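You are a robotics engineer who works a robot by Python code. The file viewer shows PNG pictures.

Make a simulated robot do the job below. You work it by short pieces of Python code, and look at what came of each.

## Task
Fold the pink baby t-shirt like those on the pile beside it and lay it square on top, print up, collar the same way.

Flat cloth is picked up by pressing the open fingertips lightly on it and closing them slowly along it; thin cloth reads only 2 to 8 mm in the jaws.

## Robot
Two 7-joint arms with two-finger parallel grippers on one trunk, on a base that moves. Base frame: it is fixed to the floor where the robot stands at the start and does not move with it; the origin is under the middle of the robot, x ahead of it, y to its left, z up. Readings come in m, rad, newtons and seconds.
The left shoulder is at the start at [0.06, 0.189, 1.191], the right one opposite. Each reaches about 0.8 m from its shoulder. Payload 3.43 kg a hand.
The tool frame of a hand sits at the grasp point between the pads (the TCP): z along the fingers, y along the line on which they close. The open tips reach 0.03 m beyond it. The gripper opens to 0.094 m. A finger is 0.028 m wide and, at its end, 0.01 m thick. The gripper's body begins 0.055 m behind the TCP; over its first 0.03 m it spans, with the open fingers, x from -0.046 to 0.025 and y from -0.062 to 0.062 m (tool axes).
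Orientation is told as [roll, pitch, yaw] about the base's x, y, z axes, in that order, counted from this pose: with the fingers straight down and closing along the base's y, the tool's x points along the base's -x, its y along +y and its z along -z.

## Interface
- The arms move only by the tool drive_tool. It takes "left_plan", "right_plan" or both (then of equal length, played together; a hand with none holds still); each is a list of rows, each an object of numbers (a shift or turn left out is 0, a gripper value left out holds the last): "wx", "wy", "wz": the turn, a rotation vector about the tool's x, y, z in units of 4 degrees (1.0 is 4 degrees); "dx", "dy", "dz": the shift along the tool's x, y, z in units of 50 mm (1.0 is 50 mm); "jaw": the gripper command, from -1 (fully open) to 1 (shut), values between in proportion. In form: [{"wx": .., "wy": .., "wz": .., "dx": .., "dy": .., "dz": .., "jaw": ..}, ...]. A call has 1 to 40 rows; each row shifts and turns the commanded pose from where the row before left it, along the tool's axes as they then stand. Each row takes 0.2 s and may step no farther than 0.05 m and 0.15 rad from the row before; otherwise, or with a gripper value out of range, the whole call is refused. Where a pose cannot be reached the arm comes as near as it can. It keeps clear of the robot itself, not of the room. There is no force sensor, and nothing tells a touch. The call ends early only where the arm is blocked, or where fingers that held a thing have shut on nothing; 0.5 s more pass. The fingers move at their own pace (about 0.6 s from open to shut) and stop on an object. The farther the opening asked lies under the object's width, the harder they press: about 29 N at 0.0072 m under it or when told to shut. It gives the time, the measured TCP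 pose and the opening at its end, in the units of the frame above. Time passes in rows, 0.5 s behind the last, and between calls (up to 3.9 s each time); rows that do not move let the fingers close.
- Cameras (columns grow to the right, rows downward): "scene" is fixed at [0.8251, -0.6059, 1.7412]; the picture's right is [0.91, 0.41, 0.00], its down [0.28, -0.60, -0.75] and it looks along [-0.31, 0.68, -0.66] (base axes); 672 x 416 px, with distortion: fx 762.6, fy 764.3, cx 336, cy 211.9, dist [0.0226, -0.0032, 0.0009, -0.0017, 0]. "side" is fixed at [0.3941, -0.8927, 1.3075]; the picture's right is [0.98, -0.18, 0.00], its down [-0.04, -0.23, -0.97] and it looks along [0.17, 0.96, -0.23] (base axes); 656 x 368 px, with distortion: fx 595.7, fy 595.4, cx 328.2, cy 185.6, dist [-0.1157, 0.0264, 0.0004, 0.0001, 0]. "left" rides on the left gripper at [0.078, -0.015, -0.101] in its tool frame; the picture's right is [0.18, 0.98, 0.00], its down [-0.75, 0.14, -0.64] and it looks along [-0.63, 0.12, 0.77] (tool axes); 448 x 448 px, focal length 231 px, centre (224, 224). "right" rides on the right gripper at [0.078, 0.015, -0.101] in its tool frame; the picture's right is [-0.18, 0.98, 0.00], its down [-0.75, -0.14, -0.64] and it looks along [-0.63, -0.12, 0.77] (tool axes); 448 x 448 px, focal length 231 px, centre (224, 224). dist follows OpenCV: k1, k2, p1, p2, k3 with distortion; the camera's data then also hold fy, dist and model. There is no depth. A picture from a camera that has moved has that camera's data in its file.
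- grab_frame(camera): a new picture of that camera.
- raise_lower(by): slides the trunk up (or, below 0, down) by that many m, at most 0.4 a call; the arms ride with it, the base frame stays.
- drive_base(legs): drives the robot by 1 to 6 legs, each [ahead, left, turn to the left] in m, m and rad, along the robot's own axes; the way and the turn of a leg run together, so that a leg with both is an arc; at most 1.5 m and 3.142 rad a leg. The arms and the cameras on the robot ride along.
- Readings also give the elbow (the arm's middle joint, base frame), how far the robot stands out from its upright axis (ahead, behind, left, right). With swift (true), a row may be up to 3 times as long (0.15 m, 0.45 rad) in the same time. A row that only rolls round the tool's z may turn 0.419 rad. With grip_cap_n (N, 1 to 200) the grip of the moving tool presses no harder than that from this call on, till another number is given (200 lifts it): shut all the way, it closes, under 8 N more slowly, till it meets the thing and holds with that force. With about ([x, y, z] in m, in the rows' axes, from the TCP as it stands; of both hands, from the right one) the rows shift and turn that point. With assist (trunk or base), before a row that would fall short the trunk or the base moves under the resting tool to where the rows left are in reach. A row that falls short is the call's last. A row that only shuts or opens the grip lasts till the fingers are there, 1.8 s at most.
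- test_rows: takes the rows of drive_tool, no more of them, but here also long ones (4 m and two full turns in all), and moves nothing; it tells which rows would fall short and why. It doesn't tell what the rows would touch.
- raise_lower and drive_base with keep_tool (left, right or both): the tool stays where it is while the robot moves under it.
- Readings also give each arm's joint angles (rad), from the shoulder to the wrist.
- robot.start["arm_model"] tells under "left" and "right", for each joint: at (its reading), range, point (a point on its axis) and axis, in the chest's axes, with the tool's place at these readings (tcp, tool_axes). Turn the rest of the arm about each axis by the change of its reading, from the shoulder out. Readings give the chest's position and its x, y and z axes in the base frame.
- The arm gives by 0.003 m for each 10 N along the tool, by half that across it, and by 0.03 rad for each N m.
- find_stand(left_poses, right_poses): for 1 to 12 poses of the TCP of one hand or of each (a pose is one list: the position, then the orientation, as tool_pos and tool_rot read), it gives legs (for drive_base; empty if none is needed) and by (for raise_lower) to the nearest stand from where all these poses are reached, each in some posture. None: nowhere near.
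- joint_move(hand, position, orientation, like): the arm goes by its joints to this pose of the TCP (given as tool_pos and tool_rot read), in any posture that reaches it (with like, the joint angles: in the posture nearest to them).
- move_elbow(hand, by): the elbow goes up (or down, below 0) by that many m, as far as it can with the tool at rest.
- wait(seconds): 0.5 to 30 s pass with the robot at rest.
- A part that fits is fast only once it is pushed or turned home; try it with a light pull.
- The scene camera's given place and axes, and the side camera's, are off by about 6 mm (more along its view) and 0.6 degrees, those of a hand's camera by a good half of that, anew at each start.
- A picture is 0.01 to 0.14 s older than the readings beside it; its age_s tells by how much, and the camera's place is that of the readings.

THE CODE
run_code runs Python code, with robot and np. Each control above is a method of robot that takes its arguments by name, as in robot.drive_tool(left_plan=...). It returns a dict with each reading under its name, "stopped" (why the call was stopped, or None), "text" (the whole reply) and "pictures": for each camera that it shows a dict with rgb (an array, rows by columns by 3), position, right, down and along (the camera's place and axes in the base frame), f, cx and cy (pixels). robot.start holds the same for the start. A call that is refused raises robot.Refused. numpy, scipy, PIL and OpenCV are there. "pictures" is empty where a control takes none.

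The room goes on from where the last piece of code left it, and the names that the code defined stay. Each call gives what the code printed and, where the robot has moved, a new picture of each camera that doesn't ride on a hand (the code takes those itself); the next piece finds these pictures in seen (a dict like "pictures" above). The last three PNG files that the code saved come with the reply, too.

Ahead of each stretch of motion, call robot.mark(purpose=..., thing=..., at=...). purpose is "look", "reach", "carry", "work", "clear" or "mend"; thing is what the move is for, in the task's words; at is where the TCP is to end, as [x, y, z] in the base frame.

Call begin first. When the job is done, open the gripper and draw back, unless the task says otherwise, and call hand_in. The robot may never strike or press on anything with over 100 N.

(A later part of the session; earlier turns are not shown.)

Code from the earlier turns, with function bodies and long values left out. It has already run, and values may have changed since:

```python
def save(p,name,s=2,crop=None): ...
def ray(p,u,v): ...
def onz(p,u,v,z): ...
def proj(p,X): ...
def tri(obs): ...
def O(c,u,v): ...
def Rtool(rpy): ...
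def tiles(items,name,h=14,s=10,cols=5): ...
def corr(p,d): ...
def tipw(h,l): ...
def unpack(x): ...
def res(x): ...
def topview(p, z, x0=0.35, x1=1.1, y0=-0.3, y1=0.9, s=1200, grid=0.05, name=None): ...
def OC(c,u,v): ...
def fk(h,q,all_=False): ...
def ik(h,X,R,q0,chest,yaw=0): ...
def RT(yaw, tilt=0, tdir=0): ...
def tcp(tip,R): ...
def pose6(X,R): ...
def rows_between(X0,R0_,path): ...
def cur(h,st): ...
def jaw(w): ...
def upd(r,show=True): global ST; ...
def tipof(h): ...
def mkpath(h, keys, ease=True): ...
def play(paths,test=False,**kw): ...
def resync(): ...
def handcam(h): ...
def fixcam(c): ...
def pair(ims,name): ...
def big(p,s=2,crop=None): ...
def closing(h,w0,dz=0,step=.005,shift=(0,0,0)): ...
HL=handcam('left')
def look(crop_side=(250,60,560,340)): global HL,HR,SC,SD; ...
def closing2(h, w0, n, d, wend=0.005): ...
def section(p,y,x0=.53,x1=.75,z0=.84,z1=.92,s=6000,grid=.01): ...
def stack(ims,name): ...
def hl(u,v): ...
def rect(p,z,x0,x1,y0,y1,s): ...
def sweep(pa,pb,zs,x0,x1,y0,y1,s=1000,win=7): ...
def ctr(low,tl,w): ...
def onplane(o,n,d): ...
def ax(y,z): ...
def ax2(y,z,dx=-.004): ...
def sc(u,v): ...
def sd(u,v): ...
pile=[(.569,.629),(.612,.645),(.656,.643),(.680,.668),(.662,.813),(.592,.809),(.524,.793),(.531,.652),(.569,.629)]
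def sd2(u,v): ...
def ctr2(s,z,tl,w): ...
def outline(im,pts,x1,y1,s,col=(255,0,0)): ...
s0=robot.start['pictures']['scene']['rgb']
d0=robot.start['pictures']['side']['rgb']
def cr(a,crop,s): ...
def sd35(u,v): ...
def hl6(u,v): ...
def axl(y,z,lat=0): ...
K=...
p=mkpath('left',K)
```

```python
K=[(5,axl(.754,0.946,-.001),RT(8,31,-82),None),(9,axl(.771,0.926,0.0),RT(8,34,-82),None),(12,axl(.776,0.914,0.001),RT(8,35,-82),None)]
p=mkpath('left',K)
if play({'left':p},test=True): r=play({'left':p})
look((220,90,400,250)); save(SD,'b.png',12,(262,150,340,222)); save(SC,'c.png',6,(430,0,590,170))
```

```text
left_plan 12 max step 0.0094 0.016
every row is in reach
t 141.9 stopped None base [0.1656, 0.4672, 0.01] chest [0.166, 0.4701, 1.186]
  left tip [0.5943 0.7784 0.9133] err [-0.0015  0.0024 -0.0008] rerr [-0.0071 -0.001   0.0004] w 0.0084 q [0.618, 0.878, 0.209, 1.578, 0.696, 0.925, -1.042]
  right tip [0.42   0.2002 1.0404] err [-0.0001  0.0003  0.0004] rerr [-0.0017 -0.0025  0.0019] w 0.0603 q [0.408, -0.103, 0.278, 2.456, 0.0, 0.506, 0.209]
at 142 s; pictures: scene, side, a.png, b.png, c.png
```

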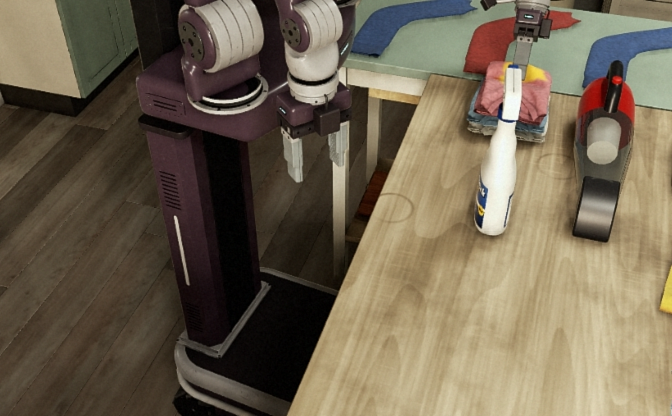

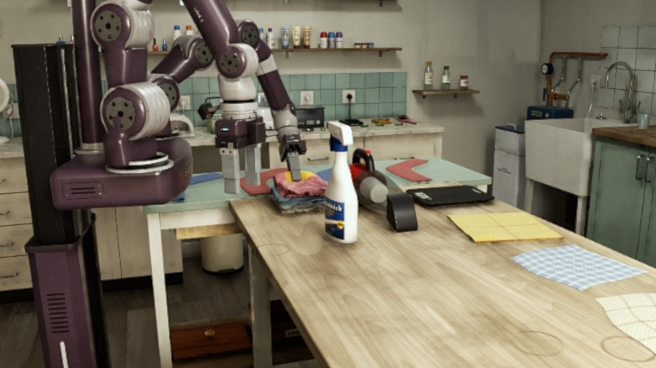

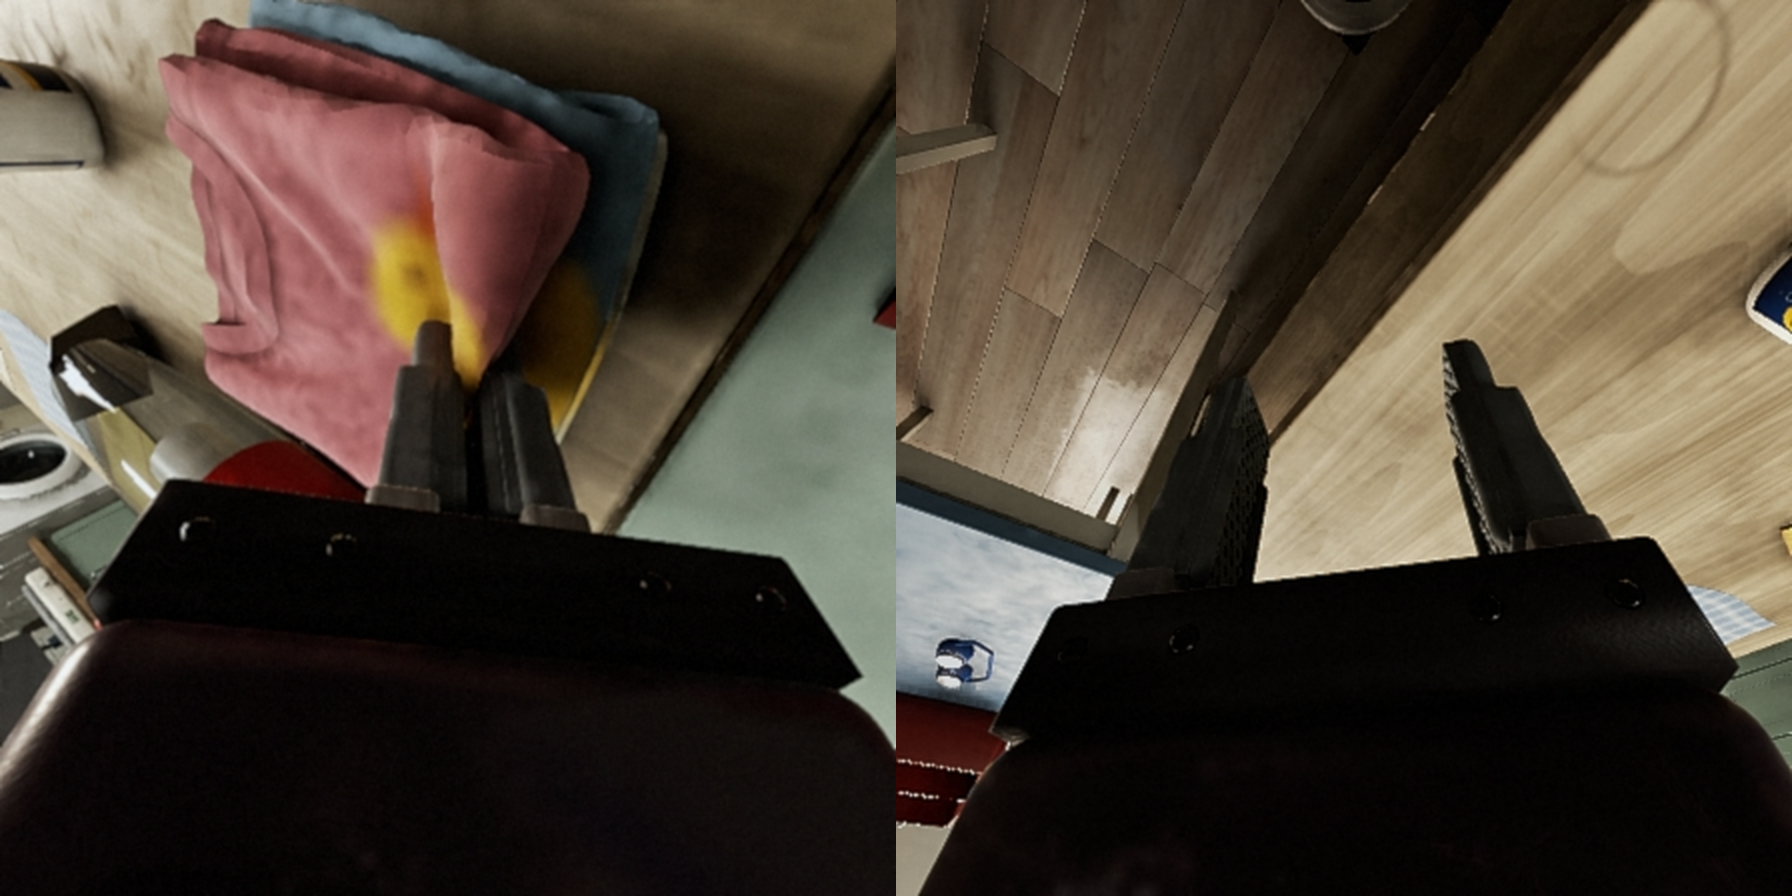

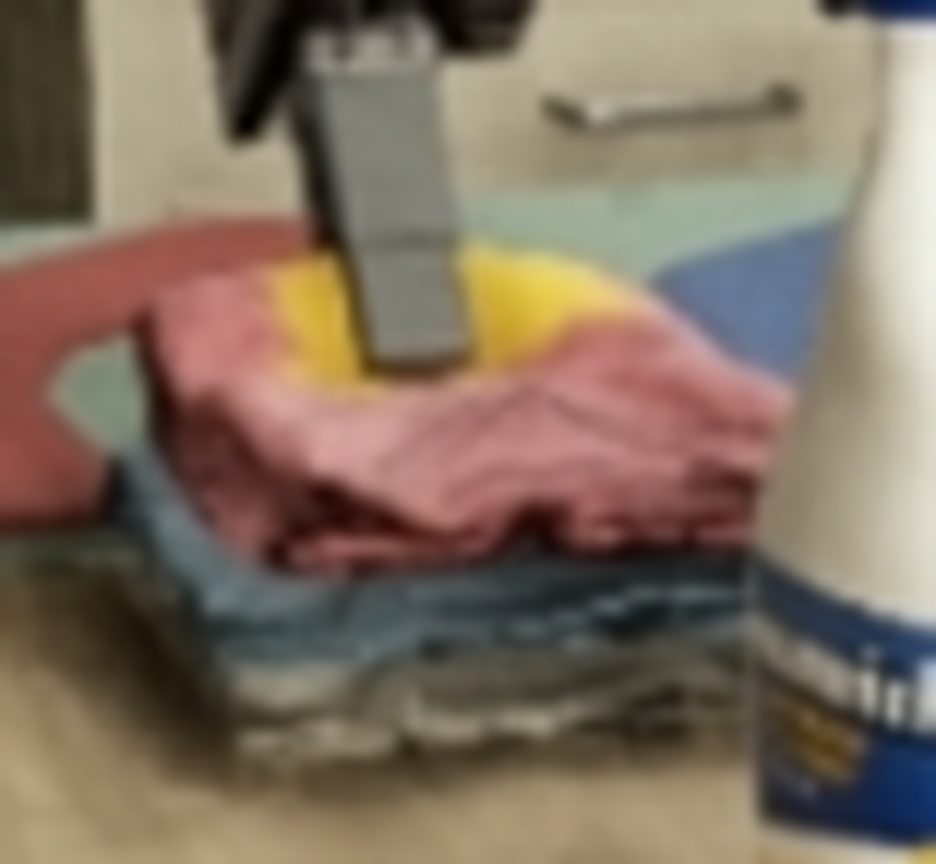

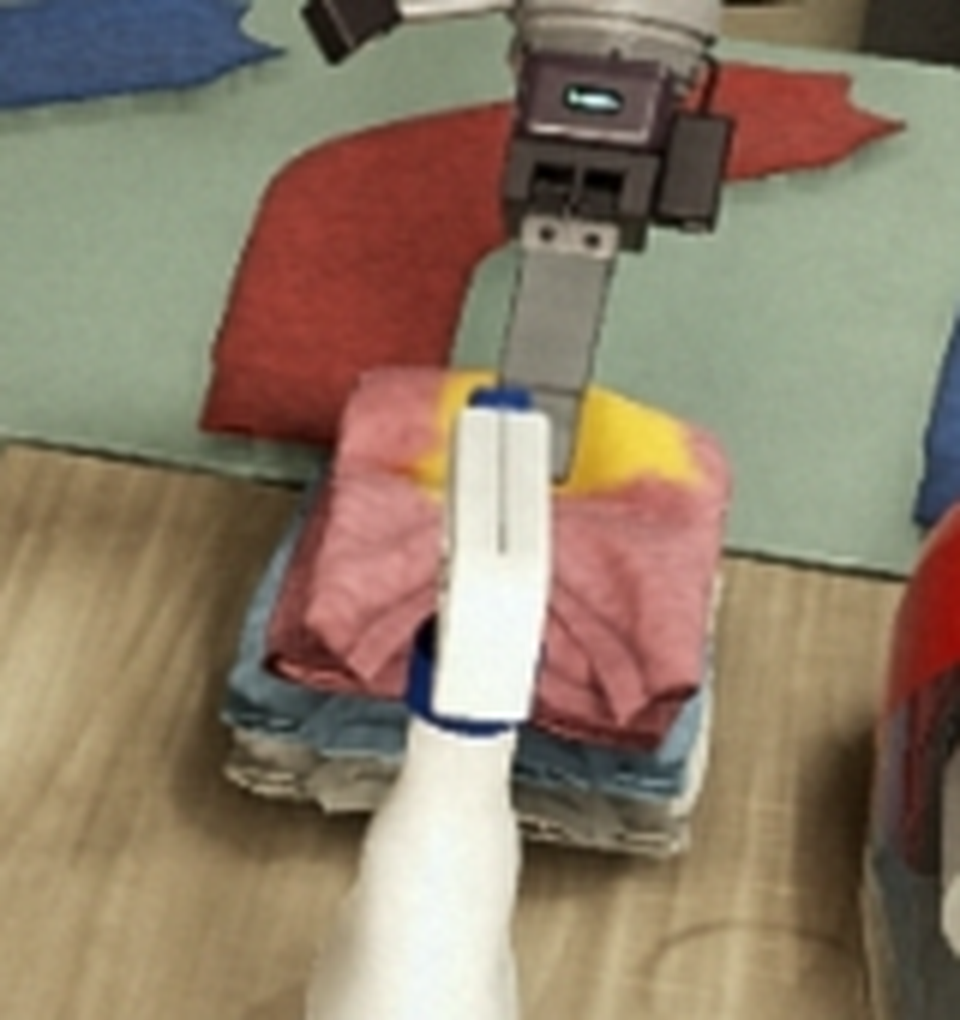

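```python
def sd3(u,v): return (SD,262+u/12-.45,150+v/12-.45)
for nm,o in {'collar near':[sc(368,683),sd3(440,528),hl(167,128)],'collar far':[sc(622,727),hl(205,324)],'sh near':[sc(305,620),hl(160,60)],'sh far':[sc(700,682),hl(207,375)],'hem near':[sc(268,665),sd3(270,560),hl(203,22)],'fold near':[sc(362,373),sd3(150,300),hl(545,145)]}.items():
    X,e=tri(o); print(nm,X.round(4),e)
ims=[]
for P,z in ((HL,.886),(HL,.912),(SC,.912)):
    im=topview(P,z,0.48,0.72,0.56,0.86,2000,0.05); ims.append(outline(im,pile,0.72,0.86,2000))
pair(ims,'a.png')
```

```text
collar near [0.5812 0.6278 0.9121] [array([-0.4,  1.1]), array([ 0.3, -1.3]), array([ 2.1, -1.1])]
collar far [0.6611 0.6407 0.9124] [array([ 0.4, -0.2]), array([ 0.1, -0.8])]
sh near [0.5565 0.6429 0.9226] [array([ 0.5, -0. ]), array([-0.4, -2.1])]
sh far [0.6788 0.6568 0.9236] [array([-0.3,  0. ]), array([-0.1,  0.5])]
hem near [0.5453 0.6394 0.9029] [array([-0.6,  0.7]), array([ 0.7, -1. ]), array([ 2. , -1.5])]
fold near [0.5308 0.7849 0.9293] [array([-0.9,  0.5]), array([-0. , -0.4]), array([-0.2,  5. ])]
at 142 s; pictures: a.png
```

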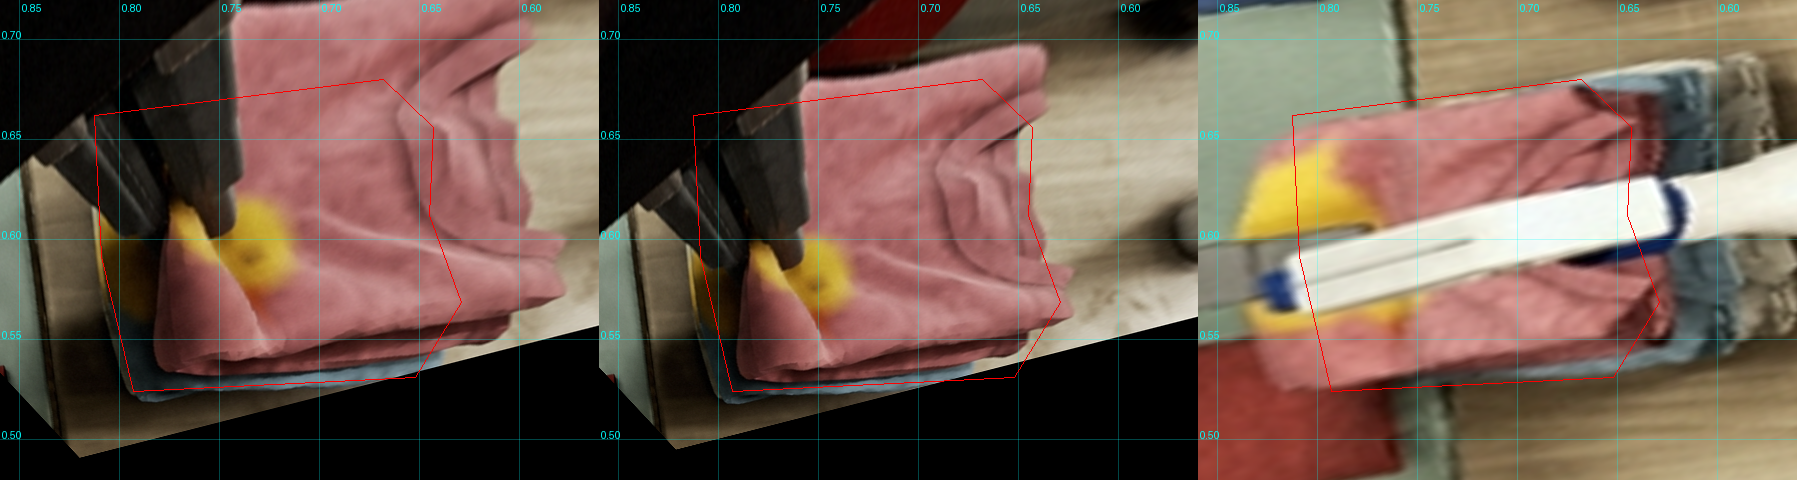

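```python
robot.mark(purpose='clear',thing='pink baby t-shirt',at=[0.590,0.812,0.942])
K=[(2,axl(.779,0.9145,0.001),None,0.016),(4,axl(.785,0.916,0.001),None,0.026),(6,axl(.791,0.917,0.001),None,0.036),(8,axl(.797,0.917,0.001),None,0.046)]
p=mkpath('left',K)
if play({'left':p},test=True): r=play({'left':p})
look((220,90,400,250)); save(SD,'b.png',12,(262,150,340,222)); save(SC,'c.png',6,(430,0,590,170))
```

```text
left_plan 8 max step 0.0042 0.0
every row is in reach
t 144.6 stopped None base [0.1656, 0.4672, 0.01] chest [0.1661, 0.4702, 1.186]
  left tip [0.5915 0.7987 0.9157] err [-0.0018  0.0017 -0.0014] rerr [-0.0066 -0.004   0.0004] w 0.0458 q [0.658, 0.895, 0.195, 1.543, 0.66, 0.962, -1.04]
  right tip [0.4201 0.2003 1.0405] err [0.     0.0004 0.0005] rerr [-0.0017 -0.0025  0.0019] w 0.0603 q [0.408, -0.103, 0.278, 2.456, 0.0, 0.508, 0.209]
at 145 s; pictures: scene, side, a.png, b.png, c.png
```

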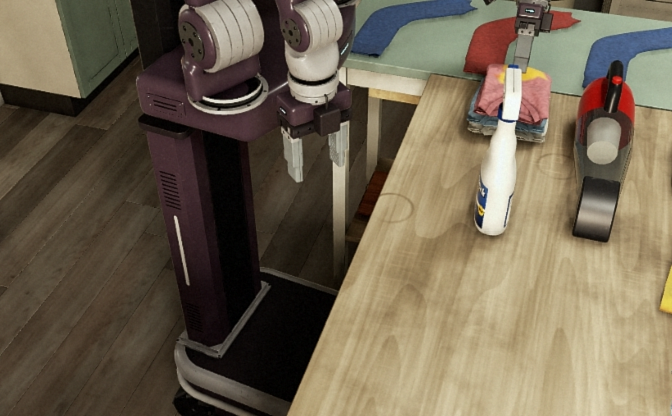

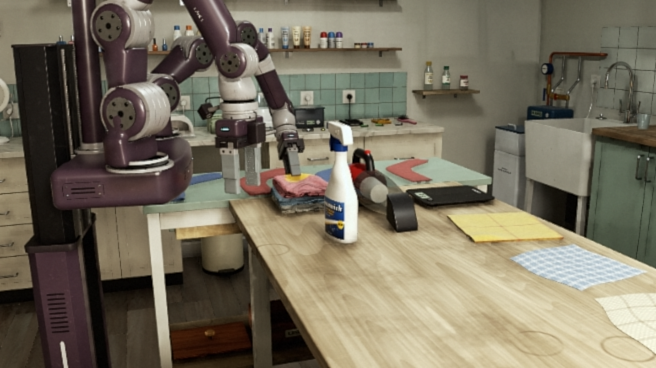

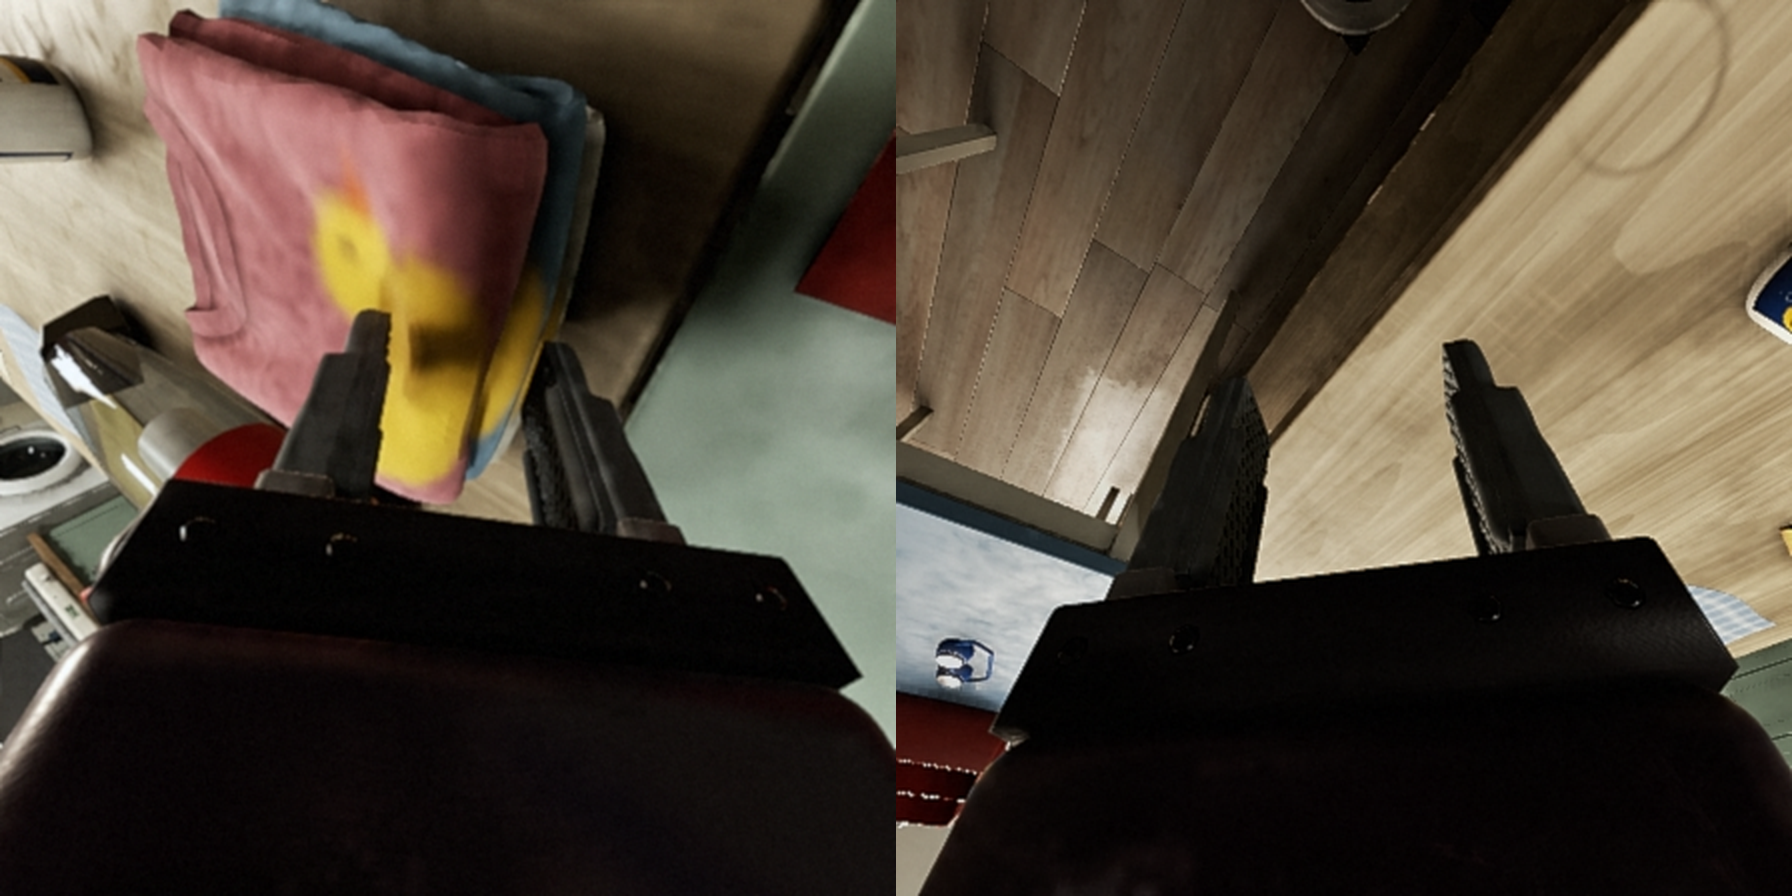

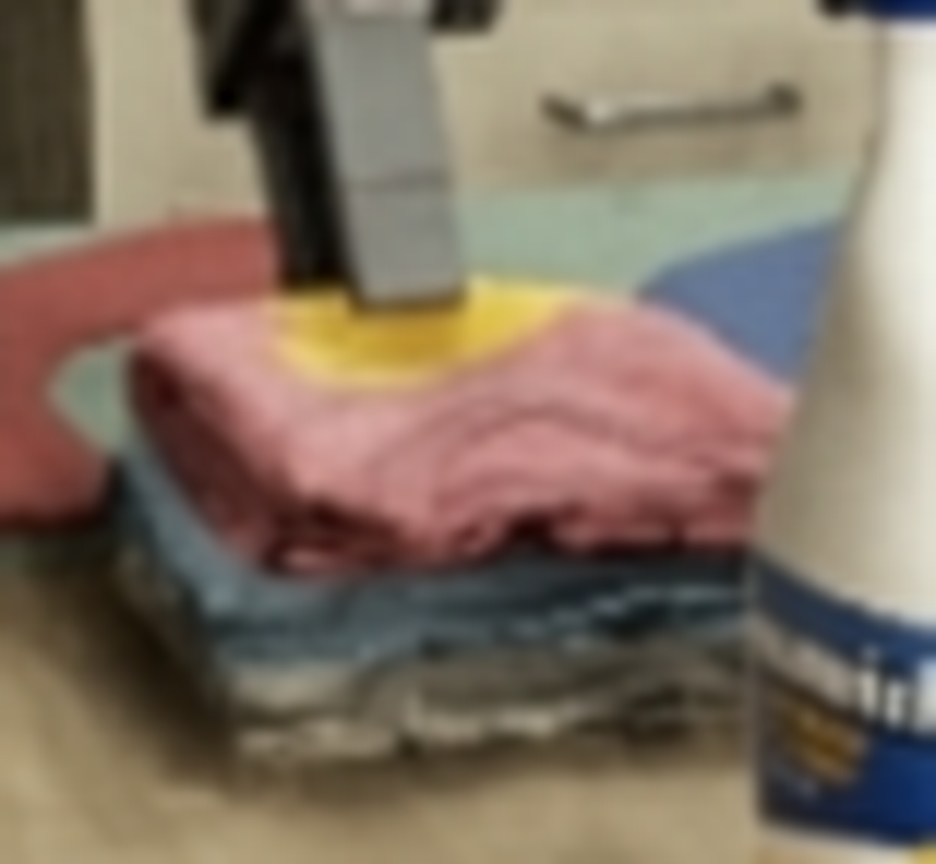

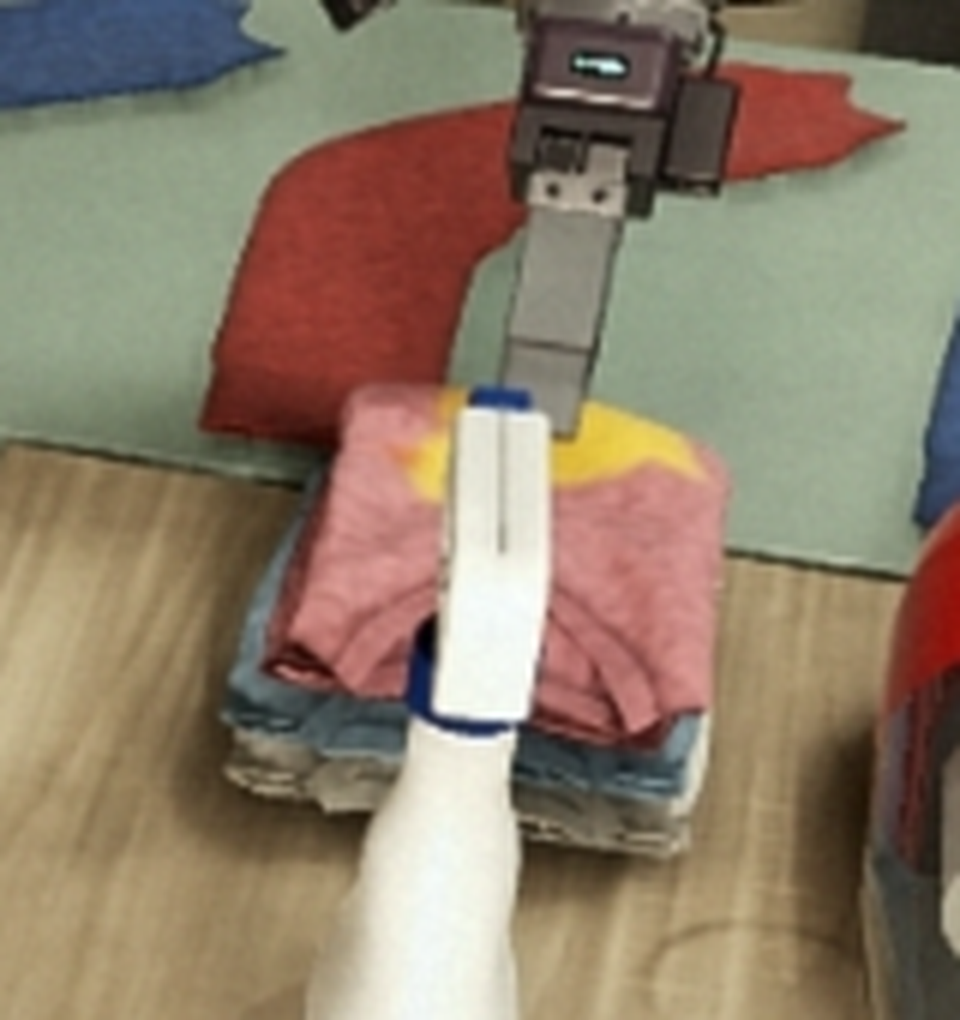

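```python
robot.mark(purpose='clear',thing='pink baby t-shirt',at=[0.565,0.775,1.11])
K=[(3,axl(.802,0.932,0.001),RT(8,31,-82),None),(7,axl(.802,0.985,-0.004),RT(8,18,-82),None),(13,(0.565,0.775,1.08),RT(8,0,-82),None)]
p=mkpath('left',K)
if play({'left':p},test=True): r=play({'left':p})
look((220,90,400,250)); save(SD,'b.png',12,(262,150,340,222)); save(SC,'c.png',6,(430,0,590,170))
```

```text
left_plan 13 max step 0.0212 0.065
every row is in reach
t 147.7 stopped None base [0.1656, 0.4672, 0.01] chest [0.1658, 0.4696, 1.186]
  left tip [0.5632 0.777  1.0792] err [-0.0018  0.0021 -0.0008] rerr [-0.002  -0.0003  0.0014] w 0.0458 q [0.328, 0.284, 0.101, 1.929, 0.002, 0.826, -0.195]
  right tip [0.4198 0.1998 1.0404] err [-0.0003 -0.0001  0.0004] rerr [-0.0017 -0.0025  0.0019] w 0.0603 q [0.408, -0.103, 0.278, 2.456, 0.0, 0.508, 0.209]
at 148 s; pictures: scene, side, a.png, b.png, c.png
```

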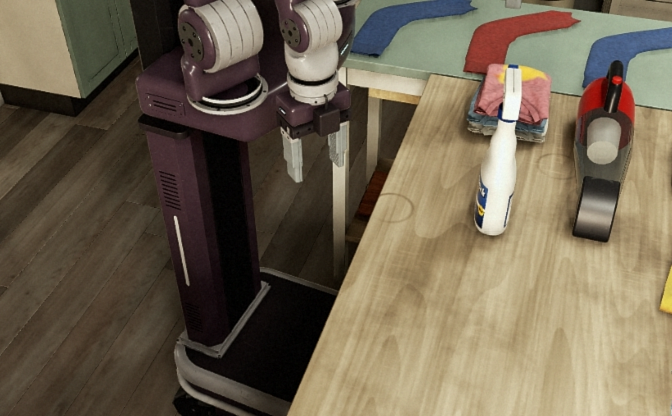

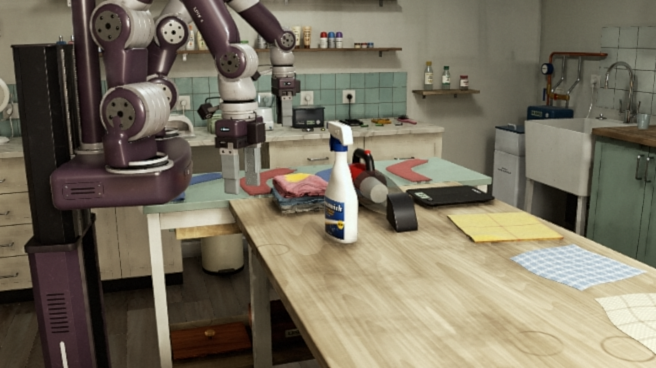

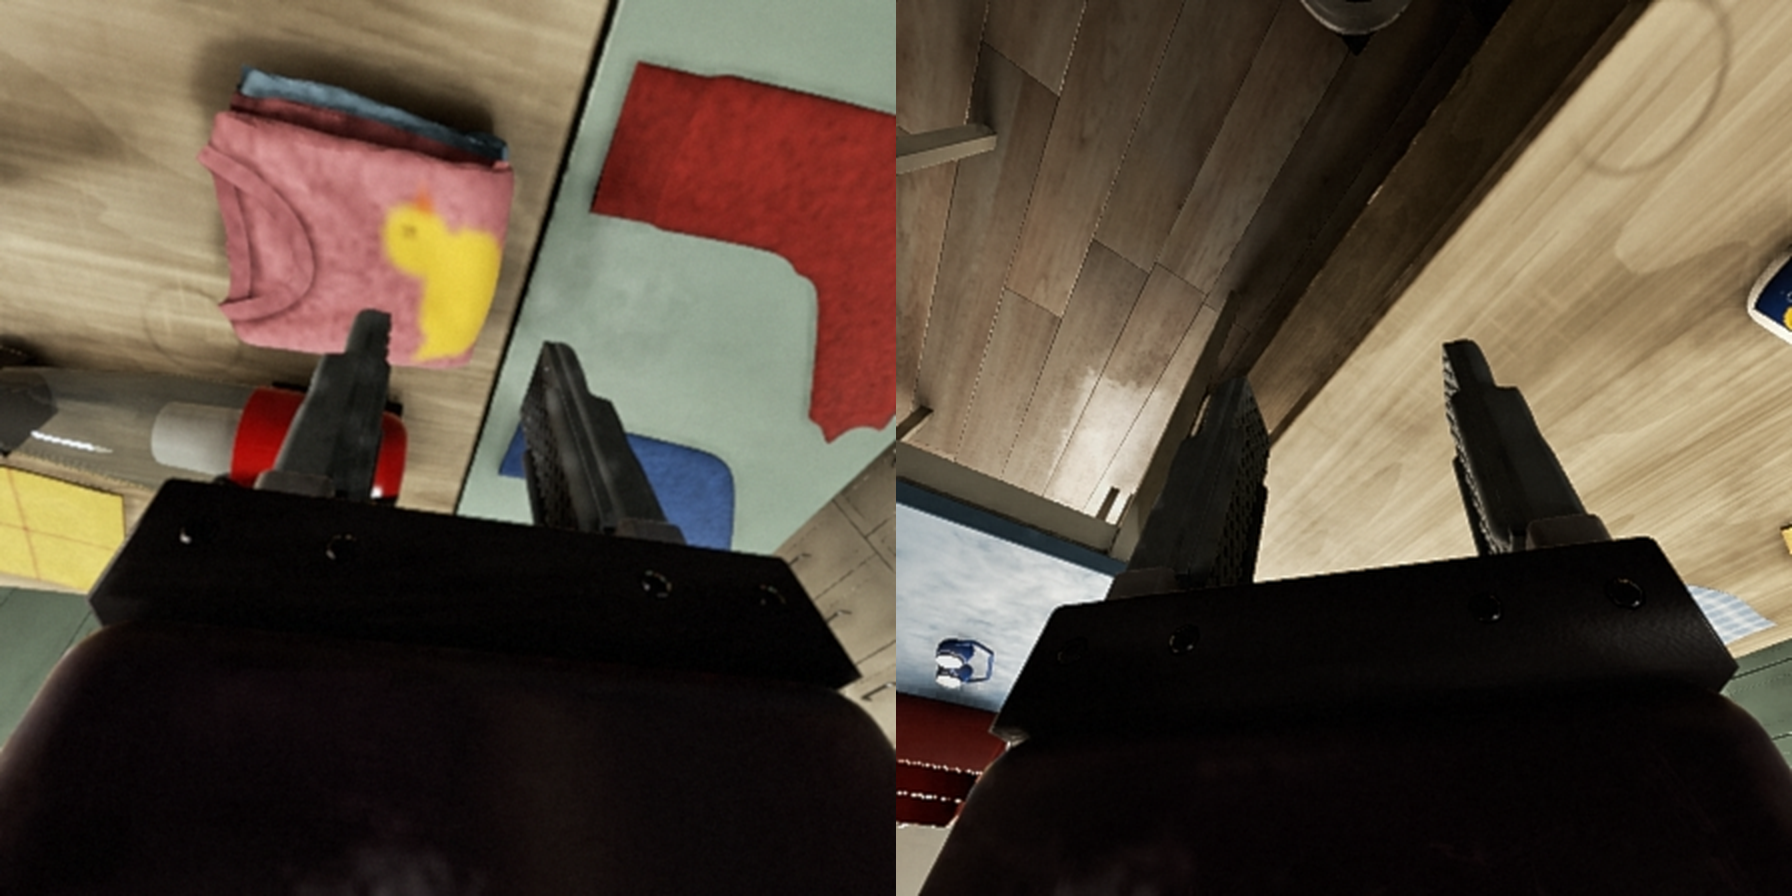

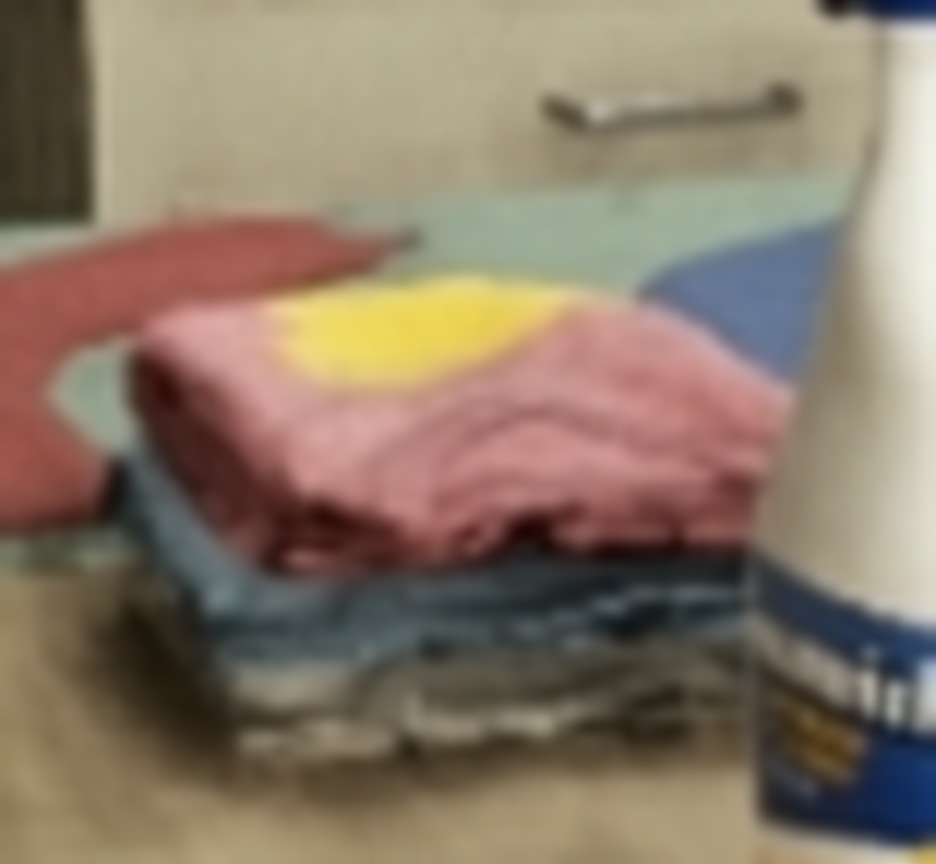

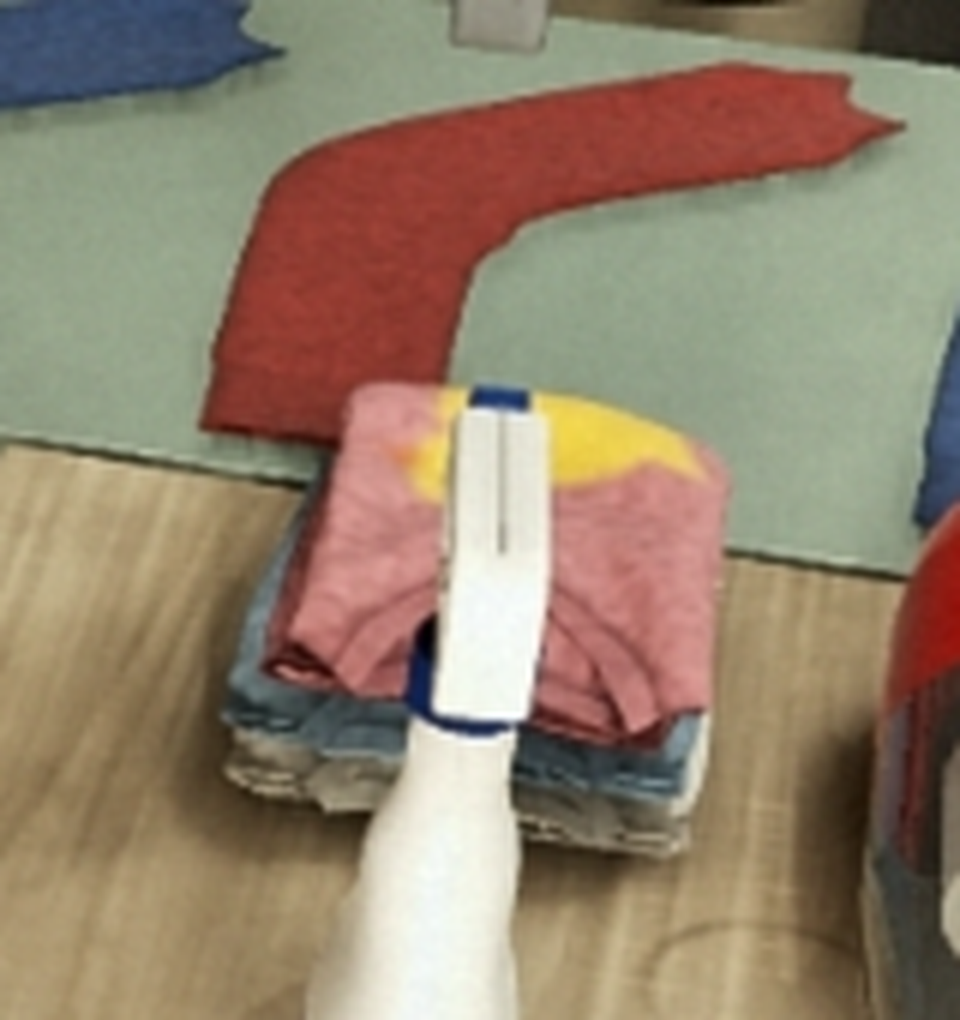

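```python
P={}
for nm,o in {'collar near':[sc(345,690),sd3(420,545),hl(197,157)],'collar far':[sc(634,735),hl(219,304)],'sh near':[sc(288,640),sd3(290,490),hl(219,112)],'sh far':[sc(708,708),hl(240,342)],'hem near':[sc(266,668),sd3(270,560),hl(235,93)],'fold near':[sc(355,390),sd3(140,340),hl(510,165)],'fold far':[sc(722,455),hl(468,364)],'duck tail':[sc(708,480),hl(417,360)],'beak':[sc(392,455),hl(425,190)]}.items():
    X,e=tri(o); P[nm]=X; print(nm,X.round(4),e)
ims=[]
for Pc,z in ((HL,.886),(HL,.915),(SC,.915)):
    im=topview(Pc,z,0.48,0.72,0.56,0.86,2000,0.05); ims.append(outline(im,pile,0.72,0.86,2000))
pair(ims,'a.png')
pair([cr(s0,(330,0,672,416),2),cr(SC['rgb'],(330,0,672,416),2)],'b.png')
pair([cr(d0,(160,100,656,368),2),cr(SD['rgb'],(160,100,656,368),2)],'c.png')
```

```text
collar near [0.5762 0.6287 0.9073] [array([0.7, 1.1]), array([ 0.1, -0.9]), array([ 0.4, -2.3])]
collar far [0.6638 0.6418 0.9088] [array([-0.4,  0. ]), array([0.1, 0.5])]
sh near [0.5505 0.6424 0.9148] [array([-0.2, -0.5]), array([0.7, 0.2]), array([ 0.1, -1.4])]
sh far [0.6835 0.658  0.9147] [array([ 0.2, -0.1]), array([-0. , -0.3])]
hem near [0.544  0.6449 0.8993] [array([-0.3,  0.1]), array([ 0. , -0.1]), array([0.2, 0.6])]
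fold near [0.5276 0.7944 0.9168] [array([-0.7,  0.5]), array([-0.5, -0.3]), array([-0.3,  2.6])]
fold far [0.652  0.8162 0.9104] [array([-0.3,  0. ]), array([0. , 0.3])]
duck tail [0.6539 0.7785 0.9223] [array([-0.2, -0. ]), array([0. , 0.2])]
beak [0.552  0.7536 0.9208] [array([-0.6, -0. ]), array([0. , 1.1])]
at 148 s; pictures: a.png, b.png, c.png
```

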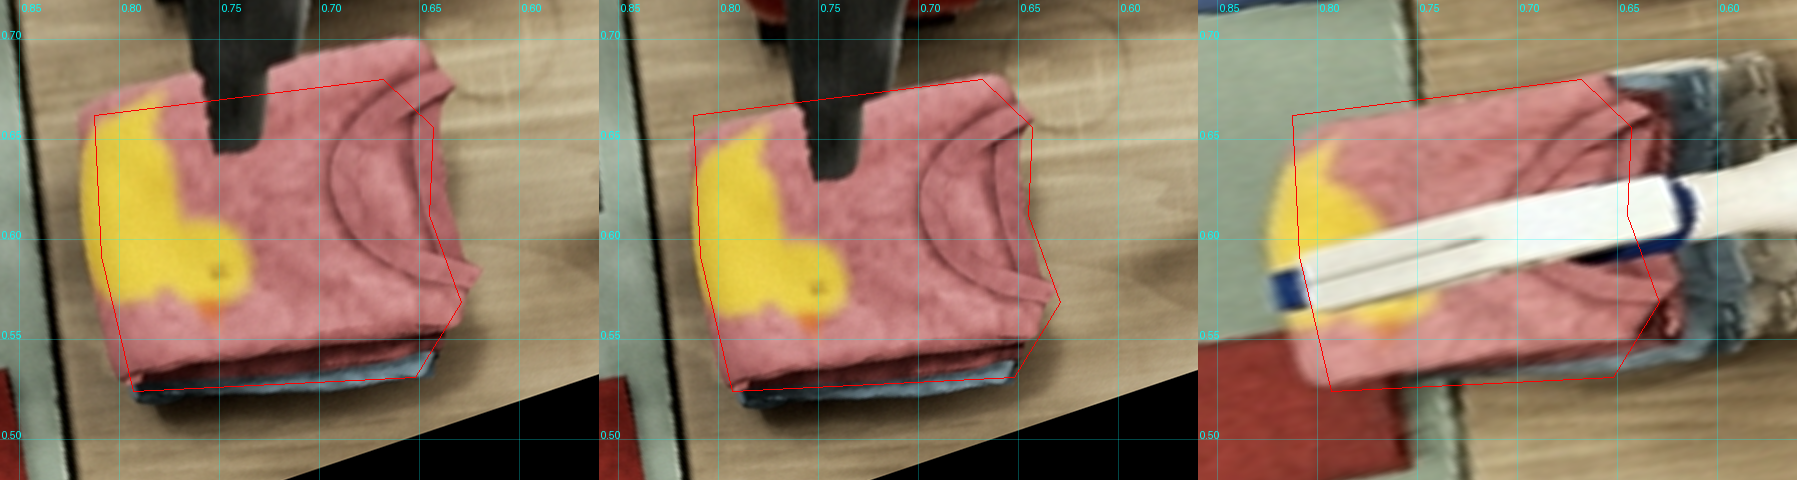

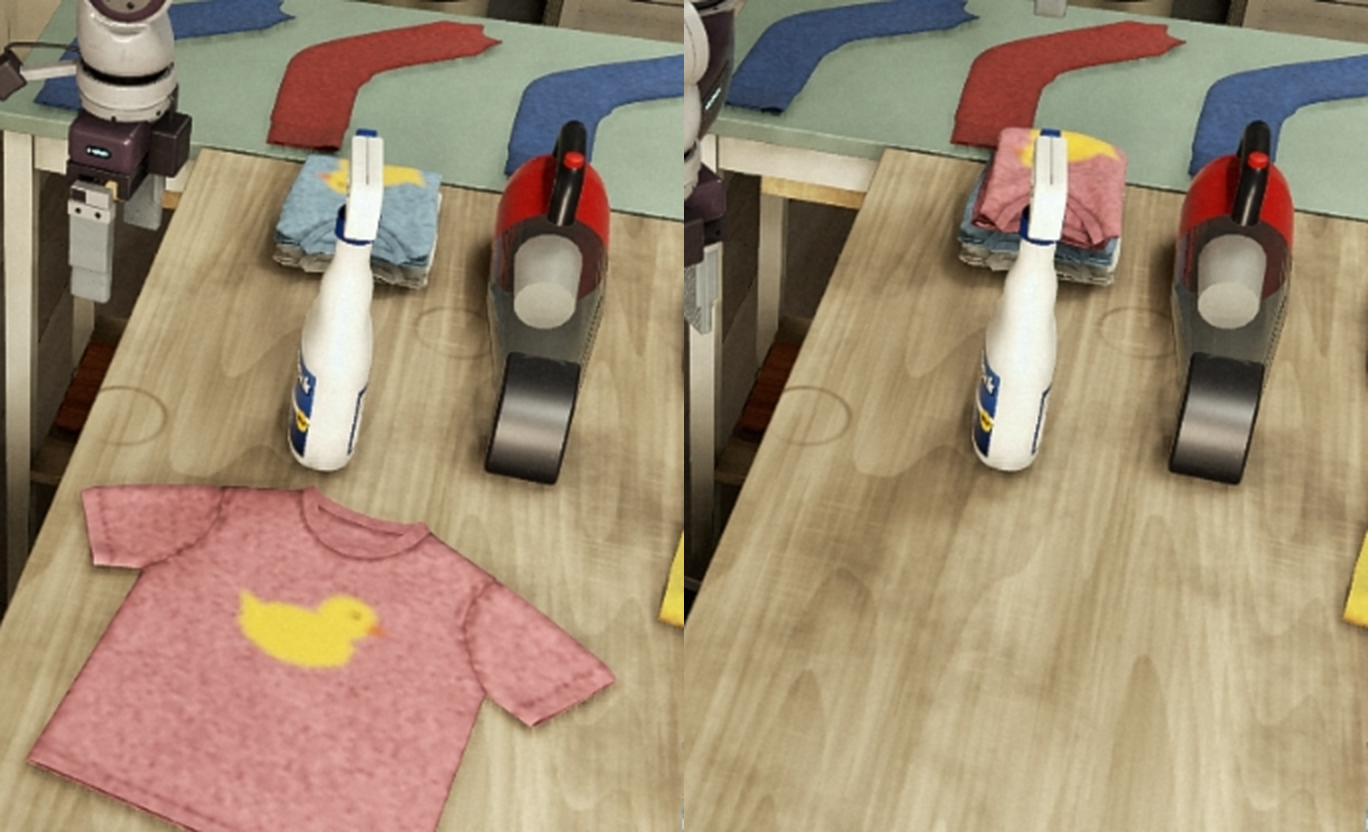

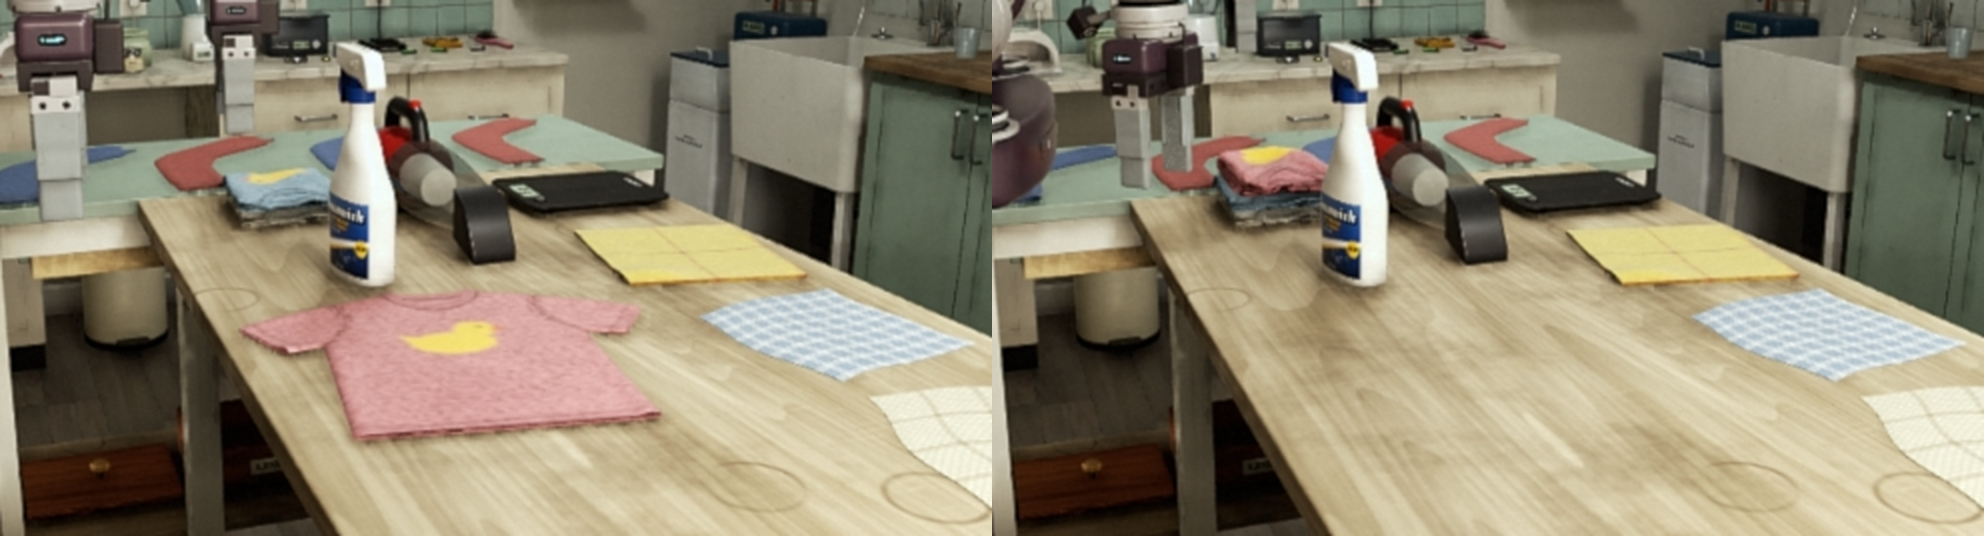

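Request:
hand_in()

```text
Handed in.
```

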